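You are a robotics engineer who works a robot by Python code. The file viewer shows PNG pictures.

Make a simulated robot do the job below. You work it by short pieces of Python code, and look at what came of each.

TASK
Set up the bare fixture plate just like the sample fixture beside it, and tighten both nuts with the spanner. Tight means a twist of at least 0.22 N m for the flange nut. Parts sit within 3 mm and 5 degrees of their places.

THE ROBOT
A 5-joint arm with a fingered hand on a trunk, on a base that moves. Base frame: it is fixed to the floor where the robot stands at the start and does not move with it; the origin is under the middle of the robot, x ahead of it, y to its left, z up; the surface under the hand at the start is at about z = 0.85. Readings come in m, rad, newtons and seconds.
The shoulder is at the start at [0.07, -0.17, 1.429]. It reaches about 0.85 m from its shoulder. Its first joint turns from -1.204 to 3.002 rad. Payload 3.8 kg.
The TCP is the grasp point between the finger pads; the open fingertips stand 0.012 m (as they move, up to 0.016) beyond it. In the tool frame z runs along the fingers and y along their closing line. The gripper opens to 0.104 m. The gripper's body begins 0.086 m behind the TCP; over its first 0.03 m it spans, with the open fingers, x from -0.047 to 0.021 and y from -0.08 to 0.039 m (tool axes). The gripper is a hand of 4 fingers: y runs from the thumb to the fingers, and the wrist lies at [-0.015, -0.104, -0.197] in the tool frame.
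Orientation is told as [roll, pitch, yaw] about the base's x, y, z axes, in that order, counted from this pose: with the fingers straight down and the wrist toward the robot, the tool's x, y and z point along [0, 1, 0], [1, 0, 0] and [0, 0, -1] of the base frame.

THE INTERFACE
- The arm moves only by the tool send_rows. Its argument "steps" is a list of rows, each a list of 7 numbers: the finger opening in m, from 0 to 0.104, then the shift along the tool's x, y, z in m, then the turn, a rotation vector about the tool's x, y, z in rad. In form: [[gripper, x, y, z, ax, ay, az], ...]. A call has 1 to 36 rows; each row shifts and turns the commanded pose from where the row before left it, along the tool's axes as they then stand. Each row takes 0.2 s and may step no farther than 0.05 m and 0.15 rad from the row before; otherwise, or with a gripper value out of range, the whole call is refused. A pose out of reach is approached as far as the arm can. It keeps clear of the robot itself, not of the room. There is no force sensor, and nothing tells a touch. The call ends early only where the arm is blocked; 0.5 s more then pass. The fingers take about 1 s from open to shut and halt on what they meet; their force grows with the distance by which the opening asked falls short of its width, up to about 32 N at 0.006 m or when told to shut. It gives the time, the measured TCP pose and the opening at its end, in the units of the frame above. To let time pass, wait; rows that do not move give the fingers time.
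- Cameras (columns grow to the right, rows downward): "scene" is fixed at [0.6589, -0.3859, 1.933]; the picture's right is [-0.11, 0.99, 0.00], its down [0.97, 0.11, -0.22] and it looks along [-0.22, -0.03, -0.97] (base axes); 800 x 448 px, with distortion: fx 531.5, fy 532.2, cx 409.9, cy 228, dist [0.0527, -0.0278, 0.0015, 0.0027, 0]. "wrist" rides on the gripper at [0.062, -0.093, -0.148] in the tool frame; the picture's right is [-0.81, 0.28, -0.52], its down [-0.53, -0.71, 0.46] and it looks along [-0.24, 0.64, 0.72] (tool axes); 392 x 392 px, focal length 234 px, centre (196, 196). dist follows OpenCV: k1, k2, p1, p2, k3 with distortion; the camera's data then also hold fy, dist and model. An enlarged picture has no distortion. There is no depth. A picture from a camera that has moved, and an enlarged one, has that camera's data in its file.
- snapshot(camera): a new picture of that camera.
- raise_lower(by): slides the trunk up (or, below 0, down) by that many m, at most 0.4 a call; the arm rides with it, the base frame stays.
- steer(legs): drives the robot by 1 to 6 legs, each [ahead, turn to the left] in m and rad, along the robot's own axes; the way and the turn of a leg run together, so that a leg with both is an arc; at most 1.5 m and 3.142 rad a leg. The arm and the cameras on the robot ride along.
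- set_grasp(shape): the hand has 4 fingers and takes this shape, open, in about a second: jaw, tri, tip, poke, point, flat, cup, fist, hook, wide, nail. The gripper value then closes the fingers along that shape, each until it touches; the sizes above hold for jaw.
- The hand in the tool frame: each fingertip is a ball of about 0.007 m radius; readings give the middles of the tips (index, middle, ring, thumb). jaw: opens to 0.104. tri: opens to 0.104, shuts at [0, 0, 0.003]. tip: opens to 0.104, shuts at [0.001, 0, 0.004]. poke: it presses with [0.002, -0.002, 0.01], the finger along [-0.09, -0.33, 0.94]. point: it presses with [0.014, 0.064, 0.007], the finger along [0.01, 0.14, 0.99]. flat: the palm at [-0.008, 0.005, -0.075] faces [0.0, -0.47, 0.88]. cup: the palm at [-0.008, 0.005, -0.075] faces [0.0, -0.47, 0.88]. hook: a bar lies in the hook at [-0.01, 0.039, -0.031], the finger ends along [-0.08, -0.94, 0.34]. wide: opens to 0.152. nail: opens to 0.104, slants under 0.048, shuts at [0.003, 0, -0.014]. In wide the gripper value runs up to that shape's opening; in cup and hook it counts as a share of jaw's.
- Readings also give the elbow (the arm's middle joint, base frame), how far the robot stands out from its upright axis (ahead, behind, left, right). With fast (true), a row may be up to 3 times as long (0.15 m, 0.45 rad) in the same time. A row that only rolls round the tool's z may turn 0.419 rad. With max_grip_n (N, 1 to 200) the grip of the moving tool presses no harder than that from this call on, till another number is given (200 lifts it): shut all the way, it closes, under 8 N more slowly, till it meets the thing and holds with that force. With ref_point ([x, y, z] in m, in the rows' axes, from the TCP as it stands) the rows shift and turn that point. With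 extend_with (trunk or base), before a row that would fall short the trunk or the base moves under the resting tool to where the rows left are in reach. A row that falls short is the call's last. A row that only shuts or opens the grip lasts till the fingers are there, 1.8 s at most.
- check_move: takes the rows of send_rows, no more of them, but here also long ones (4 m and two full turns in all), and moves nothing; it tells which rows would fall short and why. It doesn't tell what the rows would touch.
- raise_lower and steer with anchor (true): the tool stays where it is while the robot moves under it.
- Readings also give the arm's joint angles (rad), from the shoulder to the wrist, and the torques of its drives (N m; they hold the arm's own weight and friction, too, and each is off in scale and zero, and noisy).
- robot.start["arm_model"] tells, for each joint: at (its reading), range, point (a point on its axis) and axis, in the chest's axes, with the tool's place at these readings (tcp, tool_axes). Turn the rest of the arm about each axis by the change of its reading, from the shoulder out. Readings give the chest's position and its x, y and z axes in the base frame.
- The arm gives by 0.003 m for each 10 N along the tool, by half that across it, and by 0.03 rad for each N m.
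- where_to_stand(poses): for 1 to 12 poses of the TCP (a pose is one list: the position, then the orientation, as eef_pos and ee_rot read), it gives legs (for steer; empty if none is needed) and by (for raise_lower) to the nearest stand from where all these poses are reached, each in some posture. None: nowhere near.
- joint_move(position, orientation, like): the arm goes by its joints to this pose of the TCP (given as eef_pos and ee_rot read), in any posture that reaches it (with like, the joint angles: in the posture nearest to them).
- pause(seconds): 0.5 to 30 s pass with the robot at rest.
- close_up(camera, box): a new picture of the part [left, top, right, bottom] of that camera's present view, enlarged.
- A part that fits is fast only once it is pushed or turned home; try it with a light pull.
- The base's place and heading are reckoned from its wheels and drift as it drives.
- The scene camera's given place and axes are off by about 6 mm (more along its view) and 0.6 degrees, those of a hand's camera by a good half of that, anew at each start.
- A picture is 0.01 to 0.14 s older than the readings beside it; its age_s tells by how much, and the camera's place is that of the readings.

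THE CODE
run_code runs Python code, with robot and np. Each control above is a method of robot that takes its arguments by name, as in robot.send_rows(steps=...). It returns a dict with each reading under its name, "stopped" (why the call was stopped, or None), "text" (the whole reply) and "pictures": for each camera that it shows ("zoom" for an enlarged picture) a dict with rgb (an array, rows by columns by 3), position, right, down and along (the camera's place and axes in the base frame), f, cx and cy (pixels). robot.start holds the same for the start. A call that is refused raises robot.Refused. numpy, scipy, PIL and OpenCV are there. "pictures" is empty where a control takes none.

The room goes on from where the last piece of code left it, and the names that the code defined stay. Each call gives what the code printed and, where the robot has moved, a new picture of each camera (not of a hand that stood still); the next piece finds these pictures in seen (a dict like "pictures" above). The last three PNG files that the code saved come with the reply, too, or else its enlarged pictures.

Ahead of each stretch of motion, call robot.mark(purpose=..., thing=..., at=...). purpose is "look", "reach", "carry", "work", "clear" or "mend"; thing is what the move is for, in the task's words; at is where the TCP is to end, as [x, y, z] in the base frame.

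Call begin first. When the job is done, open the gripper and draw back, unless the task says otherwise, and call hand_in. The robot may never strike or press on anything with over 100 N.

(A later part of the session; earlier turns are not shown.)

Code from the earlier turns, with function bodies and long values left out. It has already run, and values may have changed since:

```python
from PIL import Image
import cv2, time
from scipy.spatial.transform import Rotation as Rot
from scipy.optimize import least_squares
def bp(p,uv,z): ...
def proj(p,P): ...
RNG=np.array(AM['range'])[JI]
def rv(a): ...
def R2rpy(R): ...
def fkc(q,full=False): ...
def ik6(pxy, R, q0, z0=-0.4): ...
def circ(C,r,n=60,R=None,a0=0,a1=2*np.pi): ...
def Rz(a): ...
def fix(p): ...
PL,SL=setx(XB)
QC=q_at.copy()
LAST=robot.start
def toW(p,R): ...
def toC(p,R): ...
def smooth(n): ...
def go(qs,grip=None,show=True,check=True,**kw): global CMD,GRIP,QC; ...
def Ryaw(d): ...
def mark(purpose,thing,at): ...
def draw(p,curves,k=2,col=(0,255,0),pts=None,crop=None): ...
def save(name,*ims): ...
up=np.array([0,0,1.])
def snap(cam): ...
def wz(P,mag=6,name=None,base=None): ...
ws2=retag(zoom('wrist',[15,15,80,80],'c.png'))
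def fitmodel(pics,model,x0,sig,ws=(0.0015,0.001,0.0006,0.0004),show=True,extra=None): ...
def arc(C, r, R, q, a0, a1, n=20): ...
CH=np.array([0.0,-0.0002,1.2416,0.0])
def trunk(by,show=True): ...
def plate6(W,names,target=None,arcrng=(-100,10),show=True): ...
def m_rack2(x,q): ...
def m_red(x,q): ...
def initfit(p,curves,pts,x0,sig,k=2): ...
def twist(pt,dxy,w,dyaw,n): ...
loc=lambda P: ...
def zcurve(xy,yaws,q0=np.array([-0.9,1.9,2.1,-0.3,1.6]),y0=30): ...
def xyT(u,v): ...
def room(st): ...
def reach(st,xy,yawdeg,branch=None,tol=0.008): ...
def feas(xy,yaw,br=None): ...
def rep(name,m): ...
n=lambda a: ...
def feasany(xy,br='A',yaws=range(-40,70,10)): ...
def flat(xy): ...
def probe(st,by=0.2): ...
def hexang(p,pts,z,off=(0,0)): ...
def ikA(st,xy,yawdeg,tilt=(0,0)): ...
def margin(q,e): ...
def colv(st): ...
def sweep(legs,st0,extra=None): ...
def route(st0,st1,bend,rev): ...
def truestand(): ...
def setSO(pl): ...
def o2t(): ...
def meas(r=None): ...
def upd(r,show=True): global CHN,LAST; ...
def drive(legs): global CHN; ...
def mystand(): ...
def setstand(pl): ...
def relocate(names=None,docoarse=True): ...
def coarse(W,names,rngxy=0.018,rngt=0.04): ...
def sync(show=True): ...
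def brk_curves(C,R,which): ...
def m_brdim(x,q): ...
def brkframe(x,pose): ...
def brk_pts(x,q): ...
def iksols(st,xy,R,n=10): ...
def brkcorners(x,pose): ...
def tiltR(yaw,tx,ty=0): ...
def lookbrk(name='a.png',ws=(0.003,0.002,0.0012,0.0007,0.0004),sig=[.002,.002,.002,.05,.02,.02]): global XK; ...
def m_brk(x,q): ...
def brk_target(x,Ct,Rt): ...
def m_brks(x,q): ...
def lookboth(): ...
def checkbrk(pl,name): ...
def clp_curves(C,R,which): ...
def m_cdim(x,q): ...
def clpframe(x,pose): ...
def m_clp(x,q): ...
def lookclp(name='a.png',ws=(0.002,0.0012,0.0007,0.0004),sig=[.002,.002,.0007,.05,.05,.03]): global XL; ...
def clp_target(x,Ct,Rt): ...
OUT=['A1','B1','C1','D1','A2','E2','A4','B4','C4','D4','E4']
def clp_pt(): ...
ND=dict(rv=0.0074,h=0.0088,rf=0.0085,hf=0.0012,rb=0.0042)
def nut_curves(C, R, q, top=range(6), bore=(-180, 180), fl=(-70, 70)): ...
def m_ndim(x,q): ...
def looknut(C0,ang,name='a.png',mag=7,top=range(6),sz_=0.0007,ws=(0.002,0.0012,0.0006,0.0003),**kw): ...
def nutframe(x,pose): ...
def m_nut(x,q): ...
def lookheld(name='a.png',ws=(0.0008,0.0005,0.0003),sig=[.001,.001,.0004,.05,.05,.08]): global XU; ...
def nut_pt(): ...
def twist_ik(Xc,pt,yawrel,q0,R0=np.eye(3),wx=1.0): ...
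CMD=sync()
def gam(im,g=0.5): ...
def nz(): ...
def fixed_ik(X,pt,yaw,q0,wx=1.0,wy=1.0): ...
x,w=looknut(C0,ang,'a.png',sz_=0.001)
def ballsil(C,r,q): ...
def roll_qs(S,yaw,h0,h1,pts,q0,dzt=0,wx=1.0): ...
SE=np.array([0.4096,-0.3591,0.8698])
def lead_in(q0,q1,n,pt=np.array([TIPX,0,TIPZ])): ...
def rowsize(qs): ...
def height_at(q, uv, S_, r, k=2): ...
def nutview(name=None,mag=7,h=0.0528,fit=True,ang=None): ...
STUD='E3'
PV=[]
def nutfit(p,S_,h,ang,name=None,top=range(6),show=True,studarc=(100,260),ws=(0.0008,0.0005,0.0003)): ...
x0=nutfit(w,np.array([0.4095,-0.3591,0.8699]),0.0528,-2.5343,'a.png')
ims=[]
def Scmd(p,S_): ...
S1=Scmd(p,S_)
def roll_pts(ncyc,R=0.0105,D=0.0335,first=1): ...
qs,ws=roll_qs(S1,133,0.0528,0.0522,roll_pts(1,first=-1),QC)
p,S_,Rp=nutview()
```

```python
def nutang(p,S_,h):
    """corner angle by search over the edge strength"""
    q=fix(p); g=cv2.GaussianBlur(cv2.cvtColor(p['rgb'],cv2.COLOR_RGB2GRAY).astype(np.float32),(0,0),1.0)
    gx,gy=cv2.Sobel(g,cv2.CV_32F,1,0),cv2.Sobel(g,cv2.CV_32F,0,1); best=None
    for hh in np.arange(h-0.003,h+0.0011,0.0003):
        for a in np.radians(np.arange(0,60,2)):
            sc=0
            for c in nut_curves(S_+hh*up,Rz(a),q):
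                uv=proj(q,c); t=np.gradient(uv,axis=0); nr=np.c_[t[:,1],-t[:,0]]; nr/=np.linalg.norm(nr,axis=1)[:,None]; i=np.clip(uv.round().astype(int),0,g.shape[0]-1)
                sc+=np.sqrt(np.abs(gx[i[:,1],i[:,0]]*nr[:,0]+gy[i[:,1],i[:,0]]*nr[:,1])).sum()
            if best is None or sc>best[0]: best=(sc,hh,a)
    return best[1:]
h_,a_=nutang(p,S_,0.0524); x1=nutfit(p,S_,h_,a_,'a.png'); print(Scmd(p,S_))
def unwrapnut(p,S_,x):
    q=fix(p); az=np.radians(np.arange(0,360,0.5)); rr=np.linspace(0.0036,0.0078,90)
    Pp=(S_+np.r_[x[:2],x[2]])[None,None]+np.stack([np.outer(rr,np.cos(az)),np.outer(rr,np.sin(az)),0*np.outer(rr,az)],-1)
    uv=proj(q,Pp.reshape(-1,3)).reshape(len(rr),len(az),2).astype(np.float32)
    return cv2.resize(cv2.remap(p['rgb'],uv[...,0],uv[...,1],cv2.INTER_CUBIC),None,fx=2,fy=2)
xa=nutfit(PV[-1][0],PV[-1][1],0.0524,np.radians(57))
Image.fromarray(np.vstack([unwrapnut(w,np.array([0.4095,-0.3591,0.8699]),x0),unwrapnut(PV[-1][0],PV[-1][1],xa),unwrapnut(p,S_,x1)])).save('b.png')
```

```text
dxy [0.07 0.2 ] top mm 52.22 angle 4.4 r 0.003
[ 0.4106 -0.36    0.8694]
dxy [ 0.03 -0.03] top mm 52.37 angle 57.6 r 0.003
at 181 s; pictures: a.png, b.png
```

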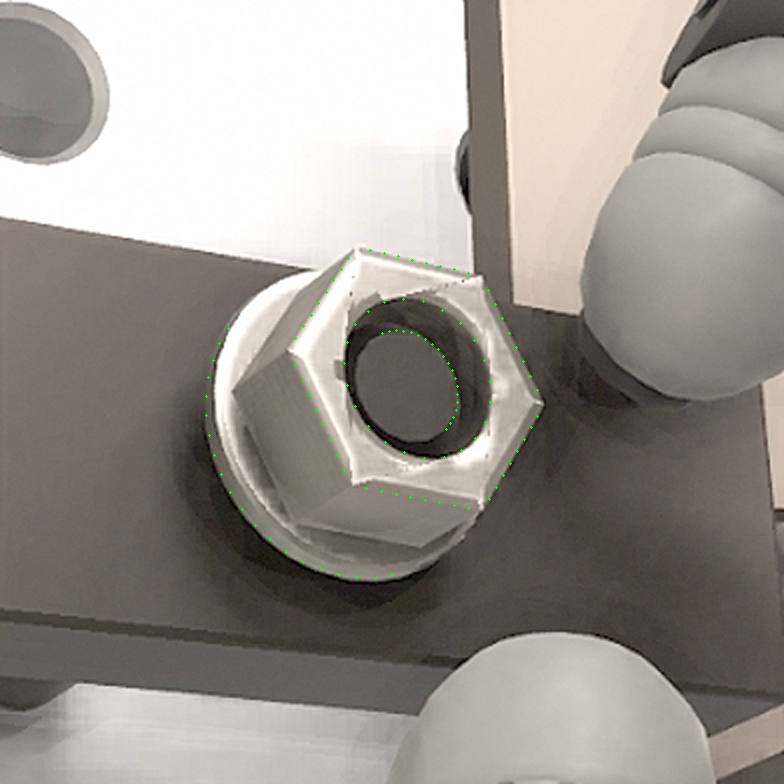

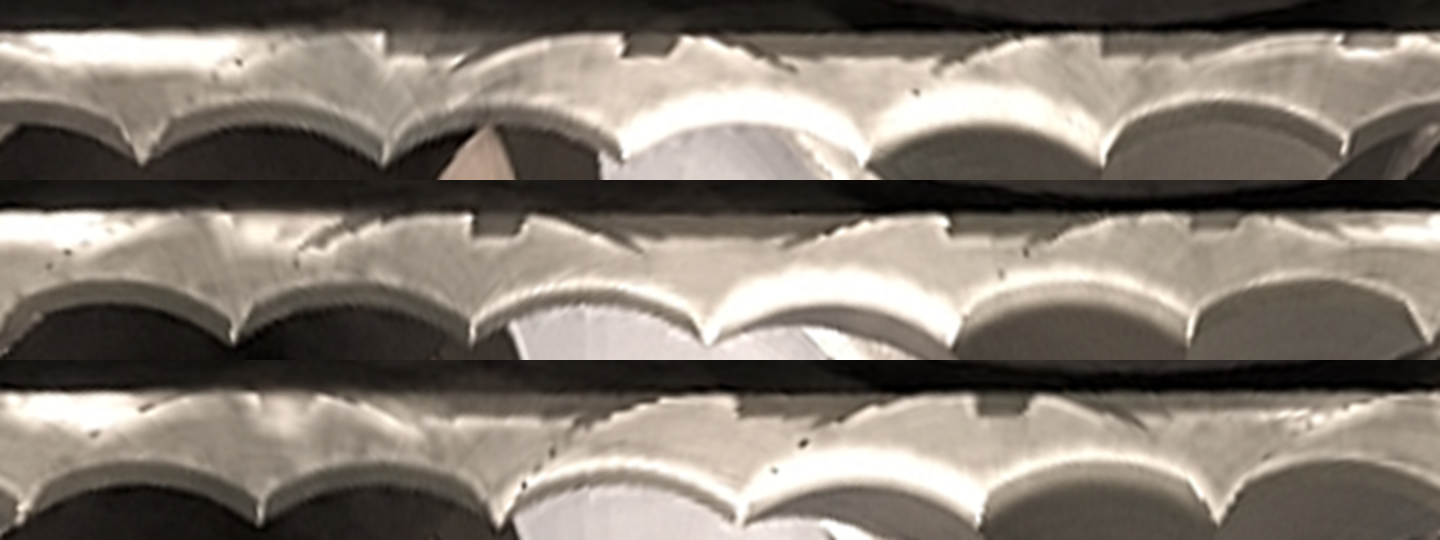

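```python
import time
PTN=np.array([0.0024,0,-0.0144])
def zprof(xyc,yaws,pt=PTN):
    """upright z and tilt gradient (mm/deg) for chest-frame point xy at relative yaws"""
    out=[]; q=None
    order=np.argsort(np.abs(np.array(yaws)-50)); res={}
    def solve(yr,q0):
        Rn=Ryaw(yr); zz=[]
        for w in ([0,0,0],[0.004,0,0],[0,0.004,0]):
            Rk=Rn@rv(w); qq,z,e=ik6(np.array(xyc)-(Rk@pt)[:2],Rk,q0); zz.append(z+(Rk@pt)[2])
            if w==[0,0,0]: q0=qq; e0=e
        return q0,zz[0],(np.array(zz[1:])-zz[0])/0.004*np.pi/180,e0
    i0=order[0]; res[i0]=solve(yaws[i0],np.array([-0.9,1.95,2.0,0.1,1.25]))
    for i in range(i0+1,len(yaws)): res[i]=solve(yaws[i],res[i-1][0])
    for i in range(i0-1,-1,-1): res[i]=solve(yaws[i],res[i+1][0])
    return [res[i] for i in range(len(yaws))]
def bestwin(pr,yaws,L,wxw=2.0):
    z=np.array([r[1] for r in pr]); g=np.array([r[2] for r in pr]); ok=np.array([r[3]<1e-5 and (r[0]-RNG[:,0]).min()>0.02 and (RNG[:,1]-r[0]).min()>0.02 for r in pr])
    ge=np.sqrt((g[:,0]/wxw)**2+g[:,1]**2); n=int(L/(yaws[1]-yaws[0]))+1; best=(99,0,0)
    for i in range(len(yaws)-n+1):
        if not ok[i:i+n].all(): continue
        zs=np.linspace(z[i:i+n].min(),z[i:i+n].max(),40); c=(np.abs(zs[:,None]-z[None,i:i+n])/ge[None,i:i+n]).max(1); j=c.argmin()
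        if c[j]<best[0]: best=(c[j],yaws[i],zs[j])
    return best
yaws=list(range(-40,141,10)); t0=time.time()
PR={}
for x_ in np.arange(0.22,0.461,0.04):
    row=[]
    for y_ in np.arange(-0.42,-0.139,0.04):
        pr=zprof((x_,y_),yaws); PR[(round(x_,2),round(y_,2))]=pr; b=bestwin(pr,yaws,120); row.append('%4.1f@%4d'%(b[0],b[1]))
    print(round(x_,2),' | '.join(row))
print(time.time()-t0)
pr=zprof(toC(SE,np.eye(3))[0][:2],yaws)
for L in (60,70,80,90,100,120): print(L,bestwin(pr,yaws,L))
```

```text
0.22 99.0@   0 | 99.0@   0 | 99.0@   0 | 99.0@   0 | 99.0@   0 | 99.0@   0 | 99.0@   0 | 99.0@   0
0.26 99.0@   0 | 99.0@   0 | 99.0@   0 | 99.0@   0 | 99.0@   0 | 99.0@   0 | 99.0@   0 | 99.0@   0
0.3 99.0@   0 | 99.0@   0 | 99.0@   0 | 99.0@   0 | 99.0@   0 | 99.0@   0 | 99.0@   0 | 99.0@   0
0.34 99.0@   0 | 99.0@   0 | 99.0@   0 | 16.5@ -10 | 99.0@   0 | 99.0@   0 | 99.0@   0 | 99.0@   0
0.38 99.0@   0 | 15.8@ -20 | 12.6@ -20 | 11.4@ -10 | 12.3@ -10 | 99.0@   0 | 99.0@   0 | 99.0@   0
0.42 17.3@ -20 | 15.1@ -10 | 13.7@   0 | 13.1@ -10 | 99.0@   0 | 99.0@   0 | 99.0@   0 | 99.0@   0
0.46 16.0@ -20 | 14.7@   0 | 12.6@   0 | 99.0@   0 | 99.0@   0 | 99.0@   0 | 99.0@   0 | 99.0@   0
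20.291958808898926
60 (np.float64(5.803506072038202), 60, np.float64(-0.3488708555958405))
70 (np.float64(6.853182374986496), -10, np.float64(-0.3642669294222612))
80 (np.float64(7.448850880316003), -10, np.float64(-0.36381942495987696))
90 (np.float64(9.148658882982572), -10, np.float64(-0.3632426819846953))
100 (np.float64(10.687583218470314), -10, np.float64(-0.36309186998883186))
120 (np.float64(11.208097417987906), -10, np.float64(-0.36272640122627015))
at 181 s; pictures: none, as the robot has not moved
```

```python
W=snap('wrist'); P,Rr=W['pose']
pk=wz(P+Rr@[-0.004,0.022,-0.028],3.5,base=W); q=fix(pk)
pg=dict(pk); pg['rgb']=gam(pk['rgb'],0.5)
cur=[]
for x_ in (-0.003,):
    for y_ in (0,0.01,0.02,0.03,0.04):
        cur.append(np.array([P+Rr@[x_,y_,z_] for z_ in np.arange(-0.06,-0.0099,0.002)]))
im=draw(pg,cur,k=3)
for y_ in (0,0.01,0.02,0.03,0.04):
    for z_ in (-0.06,-0.05,-0.04,-0.03,-0.02):
        u=(proj(q,P+Rr@[-0.003,y_,z_])+0.5)*3; cv2.circle(im,(int(u[0]),int(u[1])),3,(255,0,0),-1); cv2.putText(im,'%d,%d'%(y_*1e3,z_*1e3),(int(u[0])+4,int(u[1])),0,0.45,(255,255,0),1)
save('a.png',im); print(LAST['fingertips'])
```

```text
[[0.0029, 0.0171, -0.0148], [-0.0082, -0.0039, -0.0469], [-0.0245, -0.007, -0.0562], [0.0034, -0.0167, -0.0147]]
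at 181 s; pictures: a.png
```

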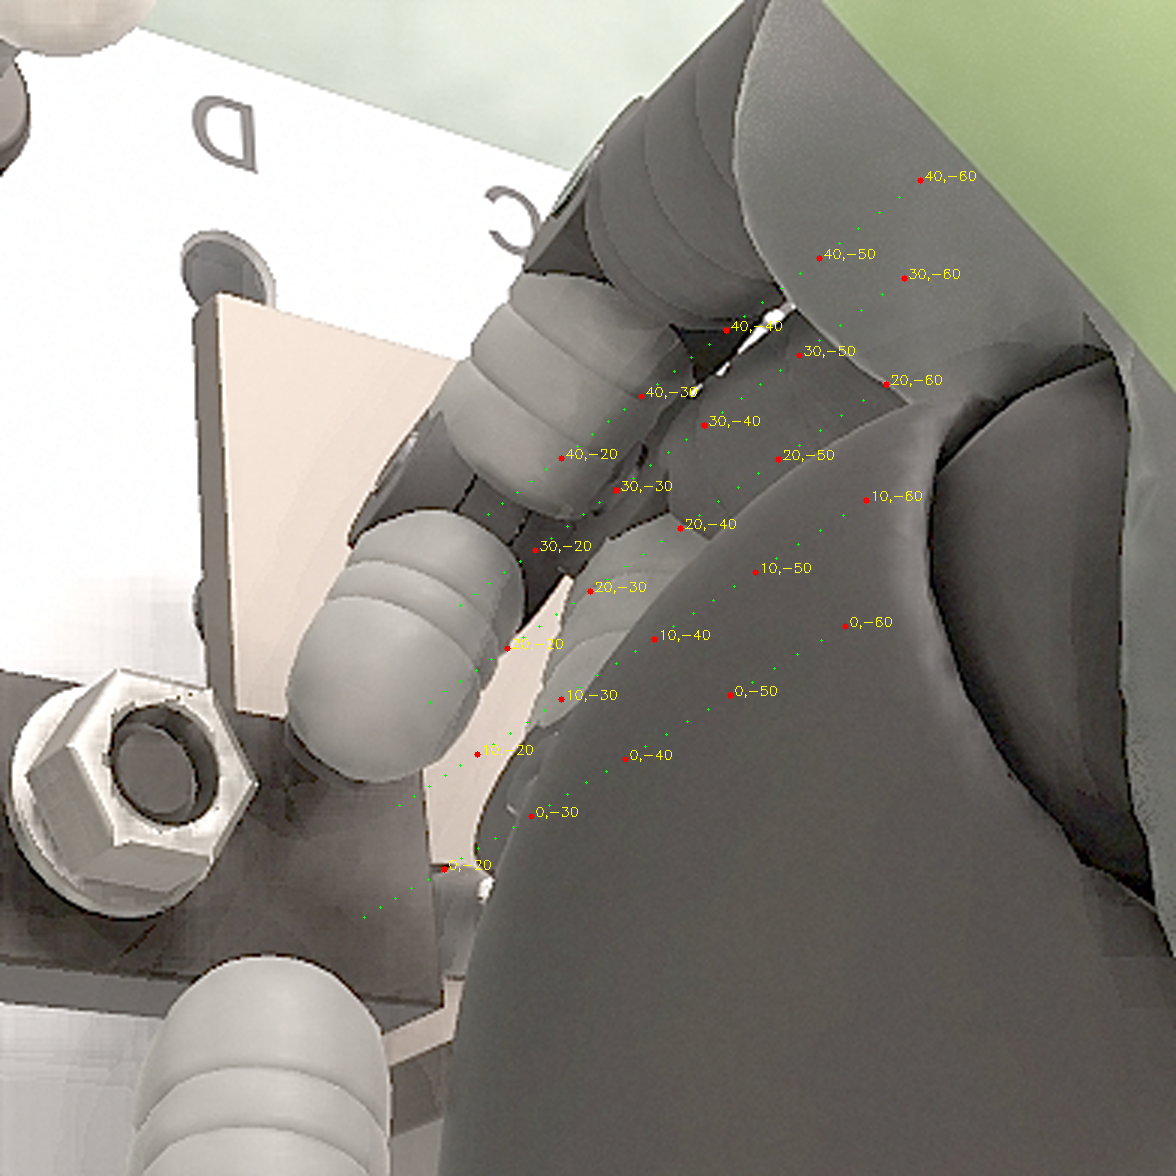

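```python
def soft_ik(Xc,pt,yawrel,q0,wx=2.0,wz_=100.0,R0=np.eye(3)):
    Rn=Ryaw(yawrel)@R0
    def f(q):
        p,R=fkc(q); w=Rot.from_matrix(Rn.T@R).as_rotvec(); d=p+R@pt-Xc; return np.r_[d[:2]*500,d[2]*wz_,w[2]*20,w[0]*wx,w[1]]
    s=least_squares(f,np.clip(q0,RNG[:,0]+1e-4,RNG[:,1]-1e-4),bounds=(RNG[:,0]+0.02,RNG[:,1]-0.02),max_nfev=500,xtol=1e-11,ftol=1e-11)
    p,R=fkc(s.x); return s.x,np.degrees(Rot.from_matrix(Rn.T@R).as_rotvec()),(p+R@pt-Xc)*1e3
def stroke_table(xyc,zrel,yawsrel,pt=PTN,**kw):
    yawsrel=list(yawsrel); pr=zprof(xyc,yawsrel); out=[]
    for yr,r in zip(yawsrel,pr):
        out.append(soft_ik(np.r_[xyc,zrel],pt,yr,np.clip(r[0],RNG[:,0]+0.03,RNG[:,1]-0.03),**kw))
    return out
xyc=toC(S1,np.eye(3))[0][:2]; H0=np.degrees(CH[3]); yw=np.arange(70,176,8)
for zr in (-0.358,-0.361,-0.364,-0.367):
    tb=stroke_table(xyc,zr,yw-H0); print(zr,' '.join('%d:(%.1f,%.1f|%.1f)'%(a,t[1][0],t[1][1],t[2][2]) for a,t in zip(yw,tb)))
print(np.array([t[0] for t in tb]).round(2))
print('now zrel',(fkc(QC)[0]+fkc(QC)[1]@PTN)[2])
```

```text
-0.358 70:(-0.6,-4.6|-0.1) 78:(-0.5,-8.5|-0.2) 86:(-1.3,12.6|-0.3) 94:(-1.2,8.1|-0.2) 102:(-0.8,4.0|-0.1) 110:(-0.1,0.5|-0.0) 118:(0.8,-2.4|0.1) 126:(2.0,-4.4|0.1) 134:(3.2,-5.3|0.2) 142:(4.3,-5.0|0.2) 150:(4.9,-3.5|0.2) 158:(4.6,-1.3|0.1) 166:(3.2,0.6|0.1) 174:(1.4,-2.0|0.1)
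-0.361 70:(-0.4,-2.7|-0.1) 78:(-0.5,-6.5|-0.1) 86:(-1.2,10.4|-0.3) 94:(-1.0,5.9|-0.2) 102:(-0.4,2.0|-0.1) 110:(0.4,-1.4|0.0) 118:(1.5,-4.0|0.1) 126:(2.8,-5.6|0.2) 134:(4.1,-6.1|0.2) 142:(5.2,-5.4|0.2) 150:(5.7,-3.5|0.2) 158:(5.3,-1.1|0.2) 166:(3.8,0.9|0.1) 174:(2.1,-2.8|0.1)
-0.364 70:(-0.1,-0.5|-0.0) 78:(-0.4,-4.0|-0.1) 86:(-1.2,7.5|-0.3) 94:(-0.7,3.2|-0.1) 102:(0.1,-0.5|0.0) 110:(1.3,-3.5|0.1) 118:(2.6,-5.6|0.2) 126:(3.9,-6.7|0.3) 134:(5.2,-6.7|0.3) 142:(6.2,-5.5|0.3) 150:(6.6,-3.4|0.2) 158:(6.0,-0.8|0.2) 166:(4.4,1.3|0.1) 174:(2.9,-3.5|0.1)
-0.367 70:(0.5,2.1|0.1) 78:(-0.1,-0.6|-0.0) 86:(-1.0,2.6|-0.3) 94:(0.2,-0.5|0.0) 102:(1.5,-3.1|0.2) 110:(2.8,-5.2|0.3) 118:(4.1,-6.6|0.4) 126:(5.4,-7.2|0.4) 134:(6.5,-6.8|0.4) 142:(7.3,-5.4|0.3) 150:(7.5,-3.1|0.3) 158:(6.8,-0.4|0.2) 166:(5.1,0.9|0.1) 174:(3.7,-4.2|0.2)
[[-0.9   1.86  2.16 -0.36  1.62]
 [-0.89  1.85  2.14 -0.29  1.47]
 [-0.9   1.86  2.06 -0.08  1.41]
 [-0.91  1.91  2.04 -0.03  1.3 ]
 [-0.92  1.96  2.03  0.02  1.2 ]
 [-0.93  2.01  2.01  0.07  1.1 ]
 [-0.95  2.05  1.99  0.13  1.  ]
 [-0.97  2.11  1.96  0.2   0.91]
 [-0.99  2.17  1.92  0.28  0.84]
 [-1.02  2.24  1.88  0.38  0.77]
 [-1.05  2.32  1.82  0.49  0.71]
 [-1.1   2.39  1.76  0.6   0.65]
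 [-1.13  2.45  1.7   0.71  0.57]
 [-1.13  2.44  1.7   0.74  0.39]]
now zrel -0.33771855795546896
at 181 s; pictures: none, as the robot has not moved
```

```python
def stroke_qs(xyc,zrel,y0,y1,n,dz=0.0,wx=3.0,pt=PTN,seed=None):
    """joint path of a twist from relative yaw y0 to y1 (y1<y0), first entry = start"""
    ss=np.r_[0,smooth(n)]; yr=y0+(y1-y0)*ss
    fine=np.linspace(y1,y0,int(abs(y0-y1)/4)+1); pr=zprof(xyc,list(fine)); qs=[];info=[]
    for s_,y in zip(ss,yr):
        q0=pr[int(np.abs(fine-y).argmin())][0]
        q,w,d=soft_ik(np.r_[xyc,zrel+dz*s_],pt,y,np.clip(q0,RNG[:,0]+0.03,RNG[:,1]-0.03),wx=wx); qs.append(q); info.append(np.r_[y,w[:2],d[2]])
    return qs,np.array(info)
SE=np.array([0.4098,-0.3595,0.8699]); xyc=toC(SE,np.eye(3))[0][:2]
ZR=-0.3665
TW,info=stroke_qs(xyc,ZR,170-H0,72-H0,9,dz=-0.0003); print(info.round(1).T)
BK,info=stroke_qs(xyc,ZR,170-H0,72-H0,7); BK=BK[::-1]
print(np.abs(np.diff(TW,axis=0)).max(0).round(2))
by=SE[2]+0.0512-ZR-CH[2]; print(by)
```

```text
[[119.  114.1 104.7  92.1  77.6  62.4  47.8  35.2  25.8  21. ]
 [  4.3   5.2   7.    6.6   4.4   2.3   0.7  -0.3   0.    0.2]
 [ -1.3   1.6  -2.5  -9.4 -11.5  -8.4  -3.1  -2.1   0.3   2.1]
 [  0.3   0.3   0.5   0.8   0.8   0.7   0.3  -0.2   0.    0.1]]
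[0.08 0.17 0.12 0.21 0.22]
0.02685711976460947
at 181 s; pictures: none, as the robot has not moved
```

```python
def glide(q0,q1,n,pt=PTN,xyfirst=1.0,wx=2.0):
    Pa,Ra=fkc(q0); Pb,Rb=fkc(q1); Xa,Xb=Pa+Ra@pt,Pb+Rb@pt; w=Rot.from_matrix(Rb@Ra.T).as_rotvec(); out=[]
    for s_ in smooth(n)[:-1]:
        Rs=rv(w*s_)@Ra; Xs=Xa+(Xb-Xa)*np.array([min(1,s_/xyfirst)]*2+[s_])
        def f(q):
            p_,R_=fkc(q); d=p_+R_@pt-Xs; return np.r_[d[:2]*500,d[2]*20,Rot.from_matrix(R_@Rs.T).as_rotvec()*[1,1,5]]
        out.append(least_squares(f,q0+(q1-q0)*s_,bounds=(RNG[:,0],RNG[:,1])).x)
    return out+[q1]
def ptpath(qs,pt,S):
    for q in qs:
        P,R=toW(*fkc(q)); print('  ',((P+R@pt-S)*1e3).round(1),np.degrees(R2rpy(R)).round(1))
mark('work','first flange nut',SE+0.037*up)
trunk(by)
qs=glide(QC,TW[0],7,xyfirst=0.5); ptpath(qs,PTN,SE); print(rowsize(qs))
go(qs,grip=[0.022]*len(qs))
p,S_,Rp=nutview(); x1=nutfit(p,S_,0.0522,np.radians(4.4),'a.png'); print(Scmd(p,S_))
```

```text
t 181.6 stop None pos [ 0.4233 -0.3479  0.9355] rpy [ -1.15   2.46 132.88] open 0.0189 err mm [ 0.3  0.9 -0.1] deg [ 0.03  0.34 -0.1 ] tq [ 9.44  6.66 -0.46  0.3   0.03]
   [ 9.1  8.  78. ] [ -1.5   3.  135.7]
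   [ 6.1  5.3 73.9] [ -1.6   3.5 140.9]
   [ 2.1  1.8 68.7] [ -1.6   3.8 147.8]
   [-0. -0. 63.] [ -1.5   4.3 155.1]
   [-0.  -0.  57.8] [ -1.4   4.6 162. ]
   [-0.  -0.  53.6] [ -1.3   4.5 167.3]
   [-0.  -0.  51.5] [ -1.3   4.3 170. ]
(np.float64(0.0074), np.float64(0.129))
t 183.3 stop None pos [ 0.4117 -0.3559  0.9074] rpy [ -1.49   4.47 169.6 ] open 0.022 err mm [0.4 1.1 0.3] deg [ 0.14 -0.21 -0.35] tq [11.74  4.46 -0.9   0.45  0.11]
dxy [-0.14  0.16] top mm 52.19 angle 4.6 r 0.003
[ 0.4104 -0.359   0.8694]
at 183 s; pictures: scene, wrist, a.png
```

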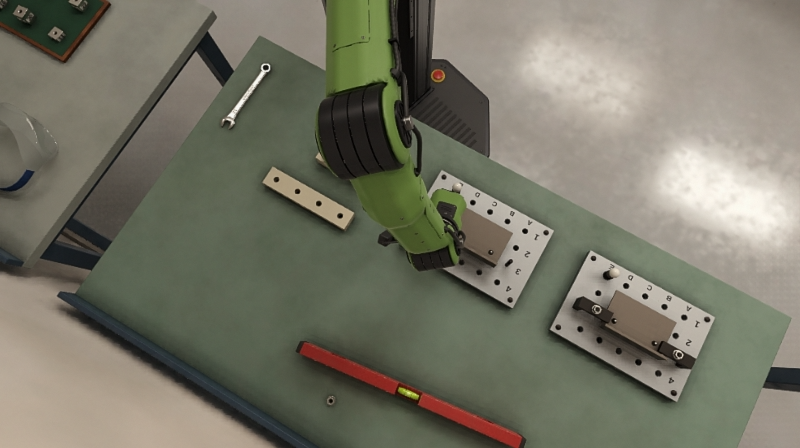

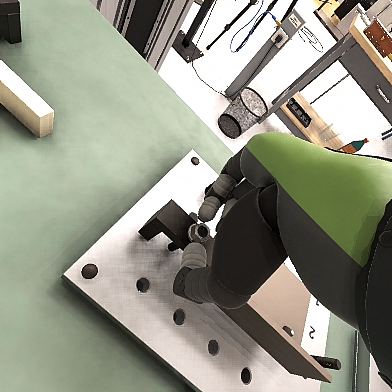

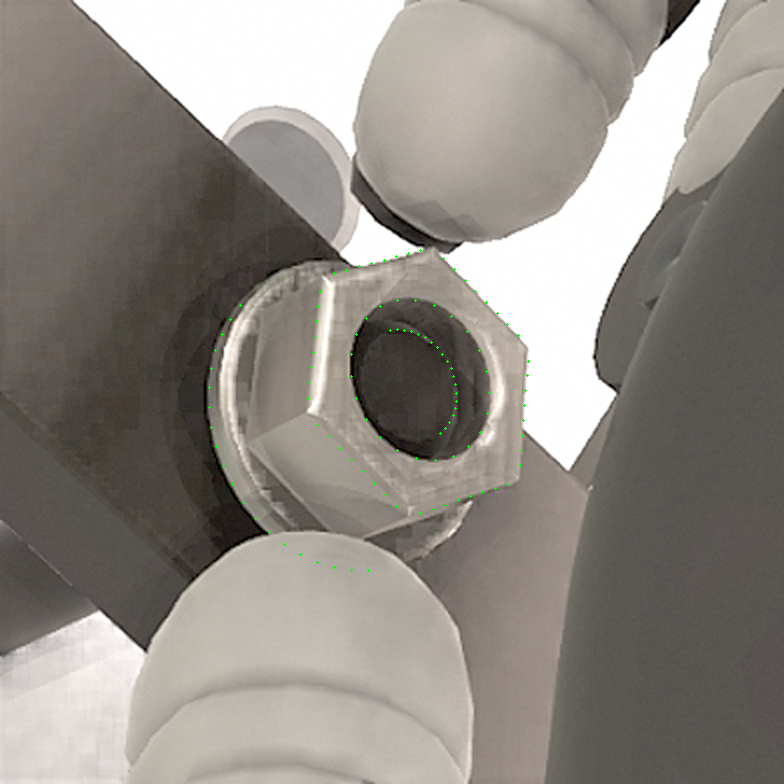

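```python
go([TW[0]]+TW[1:],grip=[0]*len(TW),fast=True,max_grip_n=7)
print(LAST['fingertips'])
p,S_,Rp=nutview(); save('a.png',cv2.resize(gam(p['rgb'],0.7),None,fx=2,fy=2,interpolation=cv2.INTER_CUBIC))
h_,a_=nutang(p,S_,0.0522); x1=nutfit(p,S_,h_,a_,'b.png'); print(Scmd(p,S_))
```

```text
t 186.1 stop None pos [ 0.4109 -0.3576  0.9067] rpy [ 2.12  0.06 71.8 ] open 0.0114 err mm [-0.7  2.6  0.3] deg [ 0.18 -0.01 -0.21] tq [ 6.13  6.91  1.08 -0.21 -0.03]
[[0.0027, 0.0137, -0.0142], [-0.0091, -0.0034, -0.0574], [-0.0253, -0.0048, -0.0649], [0.0021, -0.0134, -0.0163]]
dxy [ 0.01 -0.1 ] top mm 51.90 angle 47.9 r 0.00301
[ 0.4084 -0.3609  0.8696]
at 186 s; pictures: scene, wrist, a.png, b.png
```

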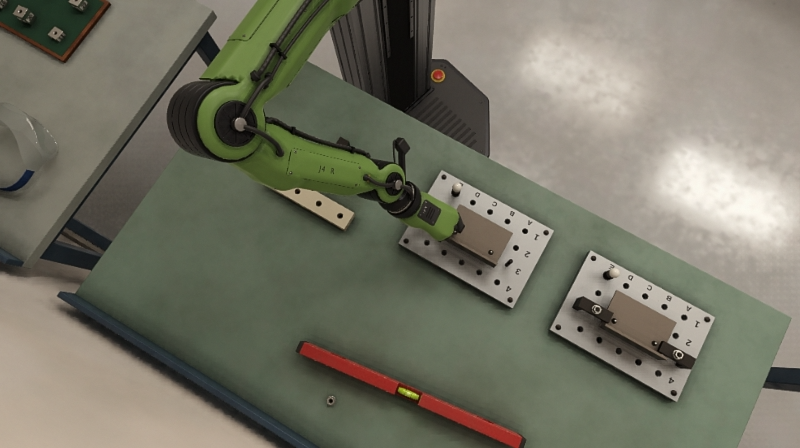

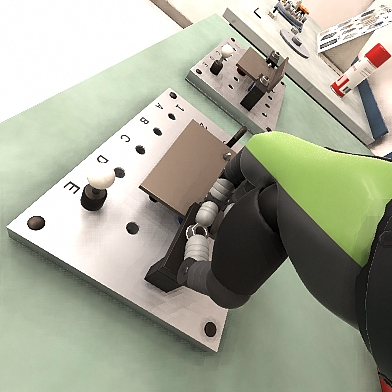

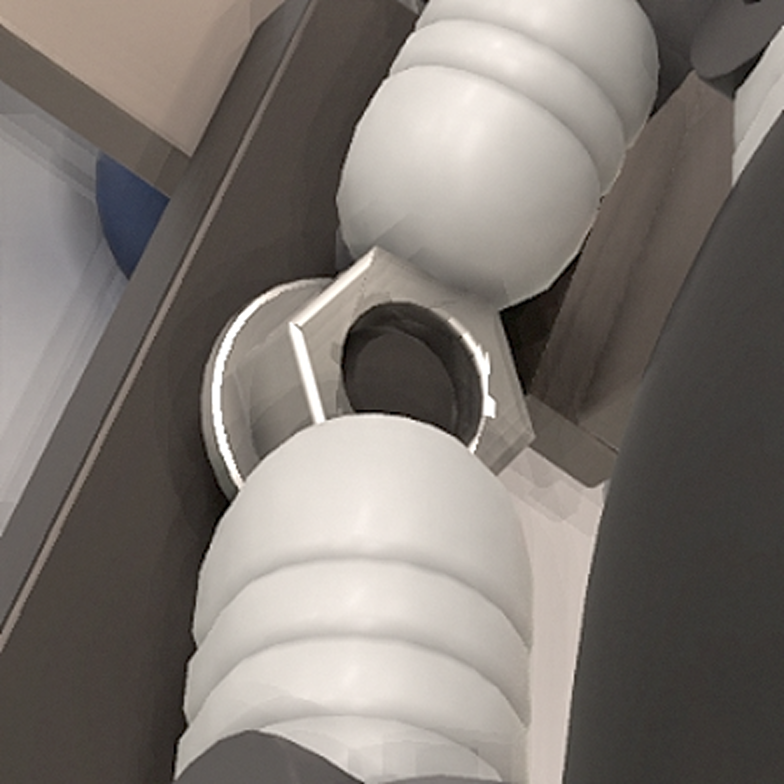

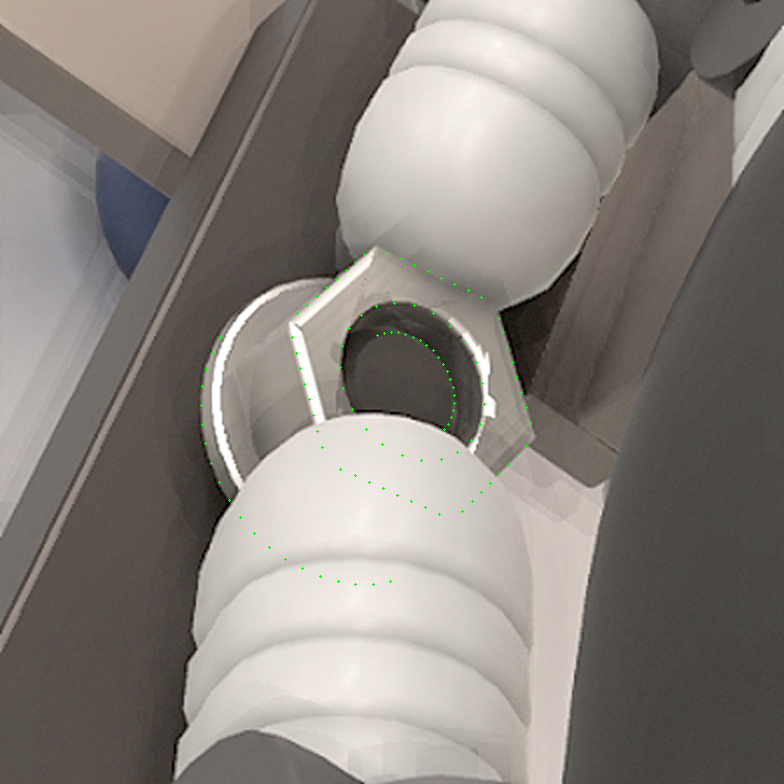

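```python
def stroke_qs(Sa,Sb,zrel,y0,y1,n,dz=0.0,wx=3.0,pt=PTN):
    """world yaws y0->y1, stud seen at Sa (start) and Sb (end) in the commanded frame"""
    H=np.degrees(CH[3]); ss=np.r_[0,smooth(n)]; a,b=[toC(S,np.eye(3))[0][:2] for S in(Sa,Sb)]
    fine=np.linspace(y1,y0,int(abs(y0-y1)/4)+1)-H; pr=zprof((a+b)/2,list(fine)); qs=[];info=[]
    for s_ in ss:
        y=y0+(y1-y0)*s_-H; q0=pr[int(np.abs(fine-y).argmin())][0]
        q,w,d=soft_ik(np.r_[a+(b-a)*s_,zrel+dz*s_],pt,y,np.clip(q0,RNG[:,0]+0.03,RNG[:,1]-0.03),wx=wx); qs.append(q); info.append(np.r_[y+H,w[:2],d[2]])
    return qs,np.array(info)
Sa,Sb=np.array([0.4104,-0.3591,0.8695]),np.array([0.4086,-0.3607,0.8695])
ZR=-0.3668
TW,info=stroke_qs(Sa,Sb,ZR,173,67,9,dz=-0.0002); print(info.round(1).T)
BK,info=stroke_qs(Sa,Sb,ZR,173,67,7); BK=BK[::-1]
print(np.abs(np.diff(TW,axis=0)).max(0).round(2))
OP=0.022
go([QC]+BK[1:],grip=[OP]*8,fast=True)
def seth(h): trunk(Sa[2]+h-ZR-CH[2])
seth(0.0519-0.0014)
def strokes(n):
    qs=[];g=[]
    for i in range(n):
        qs+=TW+[TW[-1]]+BK[1:]; g+=[0]*len(TW)+[OP]*len(BK)
    return go(qs,grip=g,fast=True)
def nutread(h,name='a.png'):
    p,S_,Rp=nutview(h=h); h_,a_=nutang(p,S_,h); x=nutfit(p,S_,h_,a_,name); print('S cmd',Scmd(p,S_)); return x,p,S_,Rp
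strokes(2)
x1,p,S_,Rp=nutread(0.0519)
```

```text
[[173.  167.7 157.6 143.9 128.2 111.8  96.1  82.4  72.3  67. ]
 [  4.    4.9   7.    6.8   4.3   1.9   0.2  -0.2   0.1   0.3]
 [ -3.4   0.   -1.   -9.  -11.5  -7.6  -1.1  -2.8   1.    3.2]
 [  0.3   0.3   0.5   0.8   0.8   0.6   0.1  -0.1   0.    0.1]]
[0.09 0.19 0.13 0.26 0.25]
t 188.8 stop None pos [ 0.412  -0.3567  0.9068] rpy [ -3.55   3.84 172.75] open 0.0215 err mm [ 0.2 -0.7 -0.1] deg [ 0.21  0.14 -0.12] tq [11.77  3.72 -1.46  0.67  0.04]
t 189.2 stop None pos [ 0.4123 -0.3563  0.9078] rpy [ -3.44   3.95 172.75] open 0.0215 err mm [ 0.5 -0.3  1.7] deg [ 0.08  0.05 -0.13] tq [11.99  4.41 -0.88  0.48  0.11]
t 199.5 stop None pos [ 0.4116 -0.3562  0.9063] rpy [ -3.5    4.01 172.81] open 0.0218 err mm [-0.2 -0.1  0.2] deg [ 0.13 -0.02 -0.07] tq [12.37  3.87 -0.86  0.48  0.11]
dxy [-0.26  0.29] top mm 51.03 angle 44.0 r 0.003
S cmd [ 0.4107 -0.3587  0.8702]
at 199 s; pictures: scene, wrist, a.png
```

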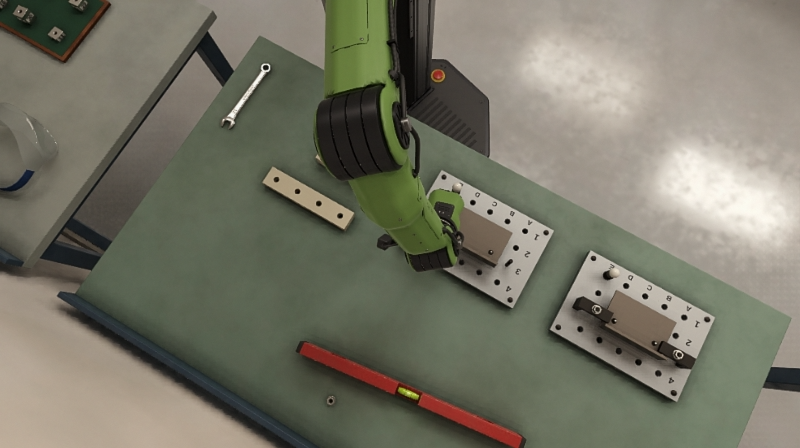

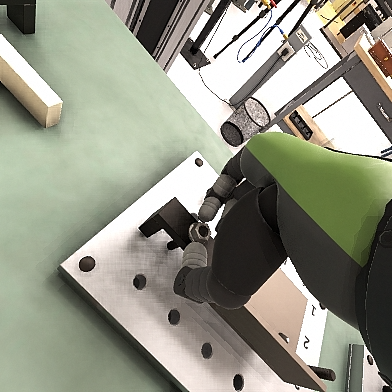

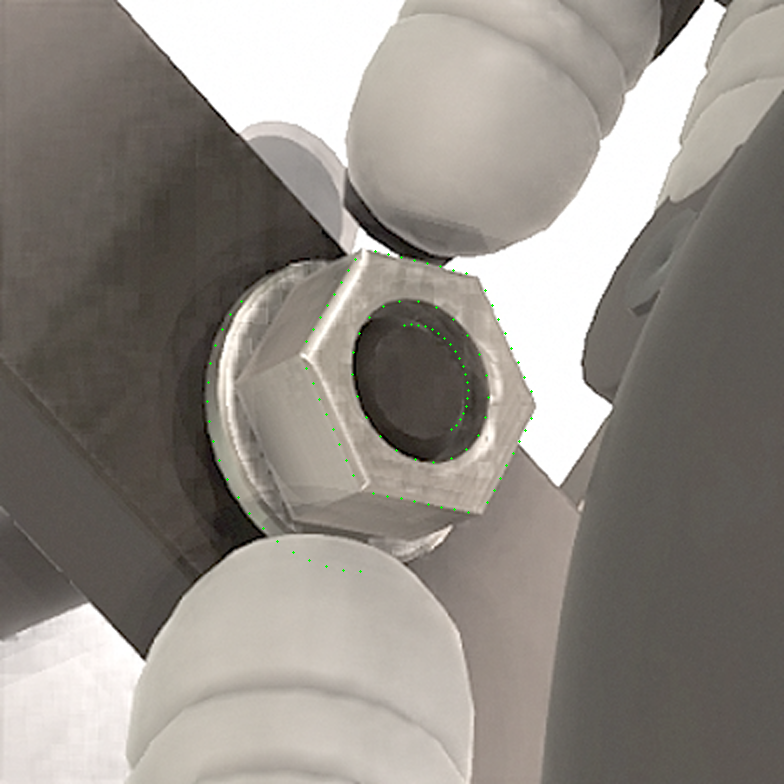

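```python
seth(0.0510-0.0012); strokes(2)
x1,p,S_,Rp=nutread(0.0505)
if x1[2]<0.0505:
    seth(0.0490); strokes(2)
    x1,p,S_,Rp=nutread(0.0497,'b.png')
```

```text
t 199.9 stop None pos [ 0.4116 -0.3564  0.9063] rpy [ -3.55   4.07 172.81] open 0.0218 err mm [-0.2 -0.4  0.9] deg [ 0.18 -0.08 -0.07] tq [12.31  3.96 -1.03  0.52  0.09]
t 210.2 stop None pos [ 0.4116 -0.3551  0.9062] rpy [ -3.44   4.18 172.81] open 0.0218 err mm [-0.2  1.   0.8] deg [ 0.05 -0.18 -0.07] tq [12.42  3.6  -0.97  0.47  0.1 ]
dxy [-0.05  0.01] top mm 50.70 angle 45.9 r 0.003
S cmd [ 0.4109 -0.3596  0.8702]
at 210 s; pictures: scene, wrist, a.png
```

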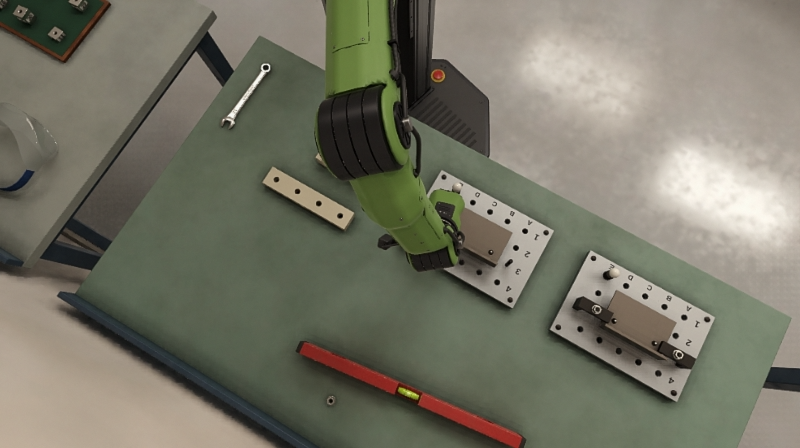

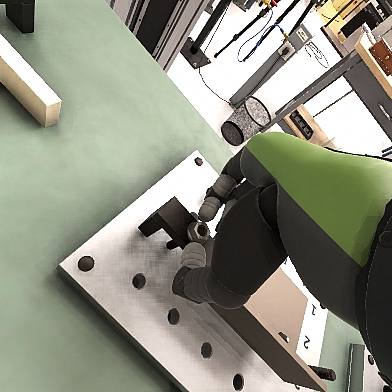

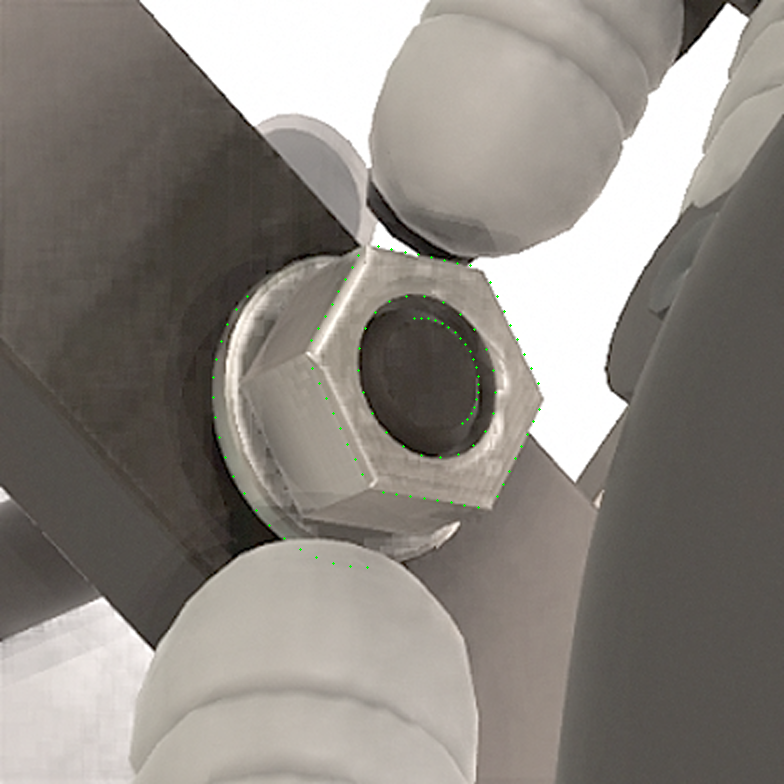

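```python
def studview(h,name='a.png'):
    W=snap('wrist'); F_,Rp=plate6(W,OUT,show=False); S_=F_(STUD)
    ps=[wz(S_+(h-0.002)*up,10,base=W) for i in range(1)]; p=ps[0]
    g=p['rgb'].astype(float).mean(2); lo,hi=np.percentile(g,[1,22]); e=np.clip((cv2.GaussianBlur(g,(0,0),1.0)-lo)/(hi-lo),0,1)*255
    pe=dict(p); pe['rgb']=np.dstack([e]*3).astype(np.uint8); return p,pe,S_
p,pe,S_=studview(0.0505)
h_,a_=0.0505,np.radians(45.9)
def m(x,q): return nut_curves(S_+np.r_[x[:2],x[2]],Rz(x[3]),q)
pg=dict(p); pg['rgb']=gam(p['rgb'],0.6)
x=fitmodel([pg],m,[0,0,h_,a_],[.001,.001,.00001,.1],ws=(0.0008,0.0005,0.0003))
Cn=S_+x[:3]
save('a.png',cv2.resize(pe['rgb'],None,fx=2,fy=2,interpolation=cv2.INTER_CUBIC),draw(pe,[circ(Cn+d*up,0.003,24,np.eye(3)) for d in (0,0.001)]+[circ(Cn,0.0043,24,np.eye(3))]))
Image.fromarray(unwrapnut(p,S_,x)).save('b.png')
```

```text
fit [-0.0002  0.0002  0.0505  0.8019] sd [0.     0.     0.     0.0134] n 91 med 0.25
at 210 s; pictures: a.png, b.png
```

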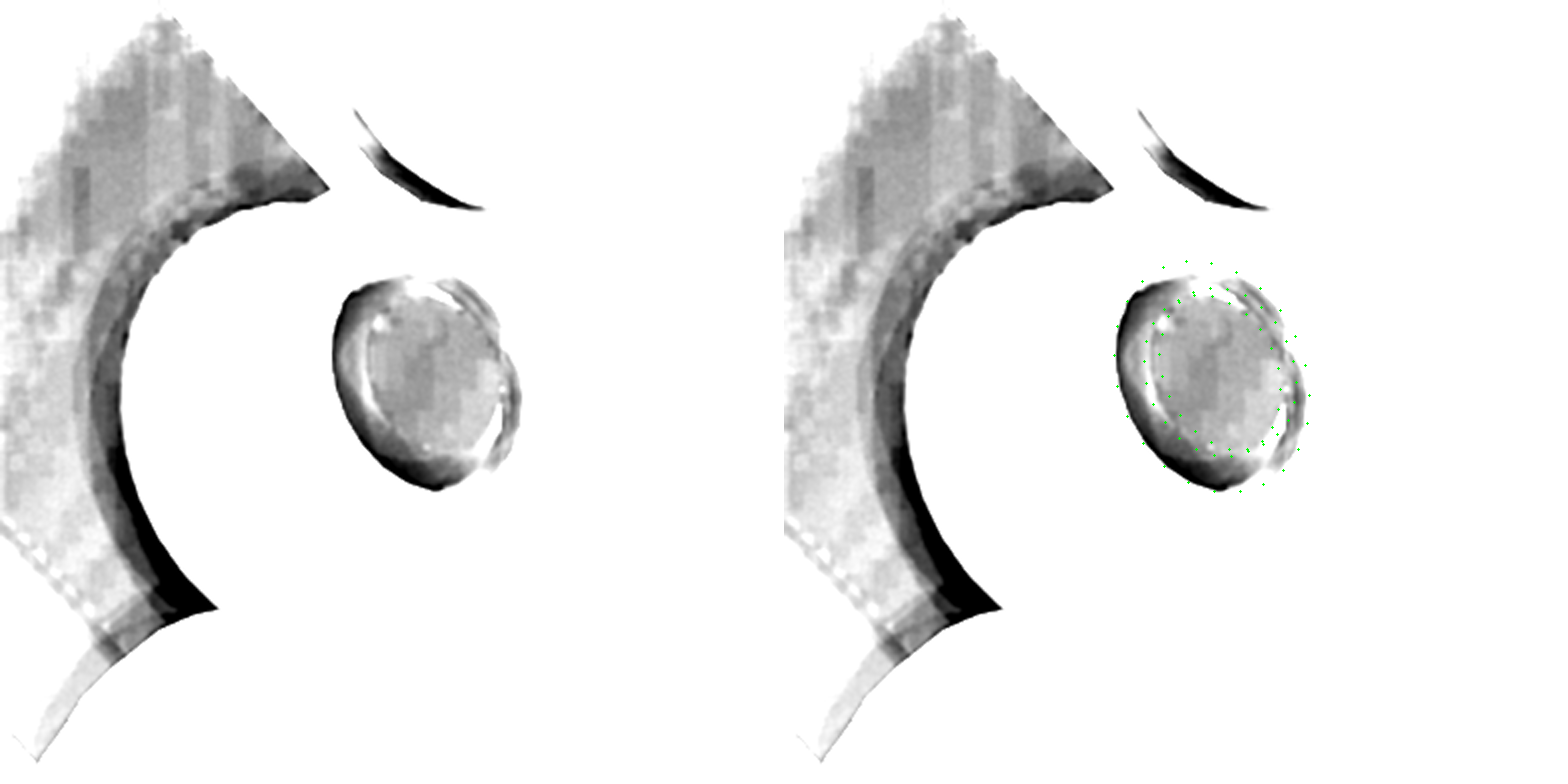

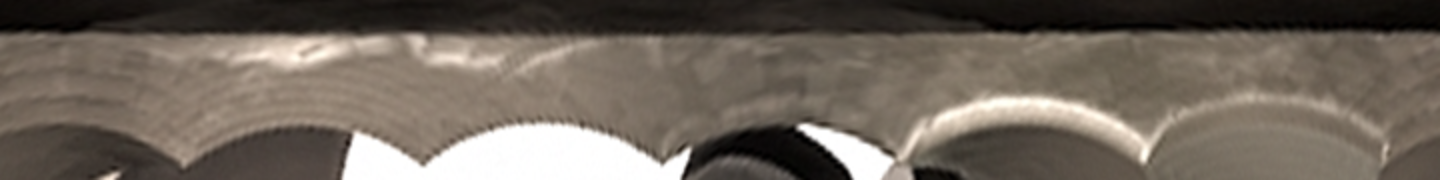

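```python
TW,info=stroke_qs(Sa,Sb,ZR,173,64,9,dz=-0.0002); print(info.round(1).T[:, -3:])
BK,info=stroke_qs(Sa,Sb,ZR,173,64,7); BK=BK[::-1]
Sa[2]=0.8699
seth(0.0490); strokes(2)
def nutread2(h,ang=None,name='a.png'):
    p,pe,S_=studview(h); 
    h_,a_=nutang(p,S_,h)
    def m(x,q): return nut_curves(S_+np.r_[x[:2],x[2]],Rz(x[3]),q)
    pg=dict(p); pg['rgb']=gam(p['rgb'],0.6)
    x=fitmodel([pg],m,[0,0,h_,a_],[.001,.001,.00001,.1],ws=(0.0008,0.0005,0.0003),show=False)
    v=S_+x[:3]-fix(p)['position']; v=v/abs(v[2]); t=-(x[:2]@v[:2])/(v[:2]@v[:2]); x[:3]+=t*v
    print('by plate: top %.2f'%(x[2]*1e3),'side',(x[:2]*1e3).round(2),'angle %.1f'%(np.degrees(x[3])%60))
    Cn=S_+x[:3]; pe['rgb']=gam(p['rgb'],0.45)
    save(name,draw(pe,[circ(Cn+d*up,0.003,16,np.eye(3)) for d in (0.001,0.002)]+m(x,fix(p))))
    return x,p,S_
x1,p,S_=nutread2(0.0500)
```

```text
[[79.8 69.4 64. ]
 [-0.1  0.2  0.5]
 [-1.8  2.2  4.4]
 [-0.1  0.1  0.2]]
t 210.6 stop None pos [ 0.4118 -0.3556  0.9063] rpy [ -3.32   4.13 172.64] open 0.0218 err mm [-0.   0.5  1.3] deg [-0.05 -0.11 -0.26] tq [11.57  3.46 -1.34  0.66  0.02]
t 221.0 stop None pos [ 0.4121 -0.3566  0.9058] rpy [ -3.44   3.78 172.93] open 0.0218 err mm [ 0.4 -0.5  0.8] deg [0.1  0.22 0.04] tq [12.3   3.77 -1.27  0.56  0.11]
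by plate: top 50.31 side [0.07 0.07] angle 42.3
at 221 s; pictures: scene, wrist, a.png
```

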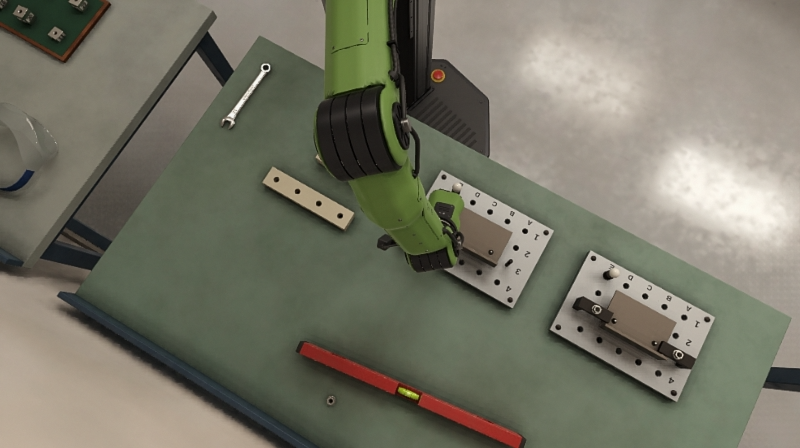

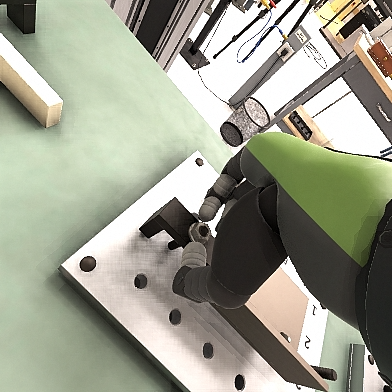

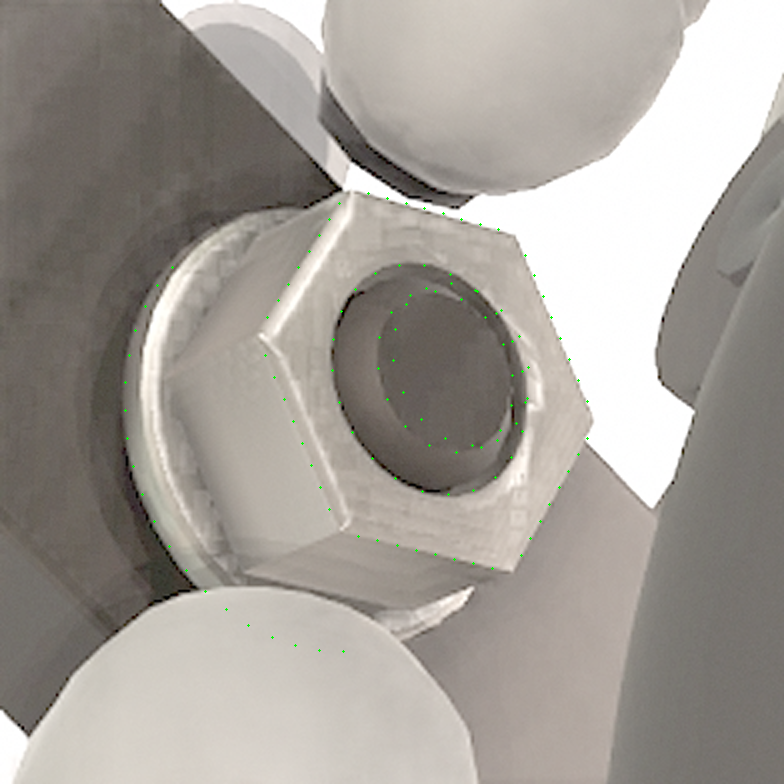

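```python
q=fix(ws2)
# corners of the top face and stud tip, read off the earlier picture (x2 pixels)
cs=np.array([(638,404),(663,369),(692,458),(757,470)]); 
for zt in (0.0482,):
    Pz=bp(q,(cs+0.5)/2-0.5,SL[2]+zt); print(Pz, np.linalg.norm(Pz[0]-Pz[1]),np.linalg.norm(Pz[0]-Pz[2]),np.linalg.norm(Pz[2]-Pz[3]))
im=cv2.resize(gam(ws2['rgb'],0.55)[160:290,290:392],None,fx=7,fy=7,interpolation=cv2.INTER_CUBIC)
C0=(Pz[1]+Pz[3])/2; a0=np.arctan2(*(Pz[0]-C0)[1::-1])
def m(x,q): return nut_curves(np.r_[x[:2],C0[2]],Rz(x[2]),q,bore=(-90,90))
pg=dict(ws2); pg['rgb']=gam(ws2['rgb'],0.55)
x=initfit(ws2,lambda x,q:[circ(np.r_[x[:2],C0[2]],ND['rv'],6,Rz(x[2]))[i:i+1] for i in range(6)],[(0,cs[0]),(1,cs[2]),(2,cs[3]),(5,cs[1])] if np.cross(Pz[0]-C0,Pz[2]-C0)[2]>0 else [(0,cs[0]),(5,cs[2]),(4,cs[3]),(1,cs[1])],np.r_[C0[:2],a0],[.003,.003,.3])
Cn=np.r_[x[:2],C0[2]]
im2=draw(pg,[circ(Cn+d*up,0.003,16,np.eye(3)) for d in (0.002,0.003)]+m(x,q),k=7,crop=(290,160,392,290))
save('a.png',im,im2)
```

```text
[[ 0.5344 -0.047   0.918 ]
 [ 0.5408 -0.0423  0.918 ]
 [ 0.535  -0.0548  0.918 ]
 [ 0.5413 -0.0571  0.918 ]] 0.00796862075125886 0.007893995523113284 0.0066512305800668844
init [ 0.5411 -0.05    2.7067] 4.69
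at 221 s; pictures: a.png
```

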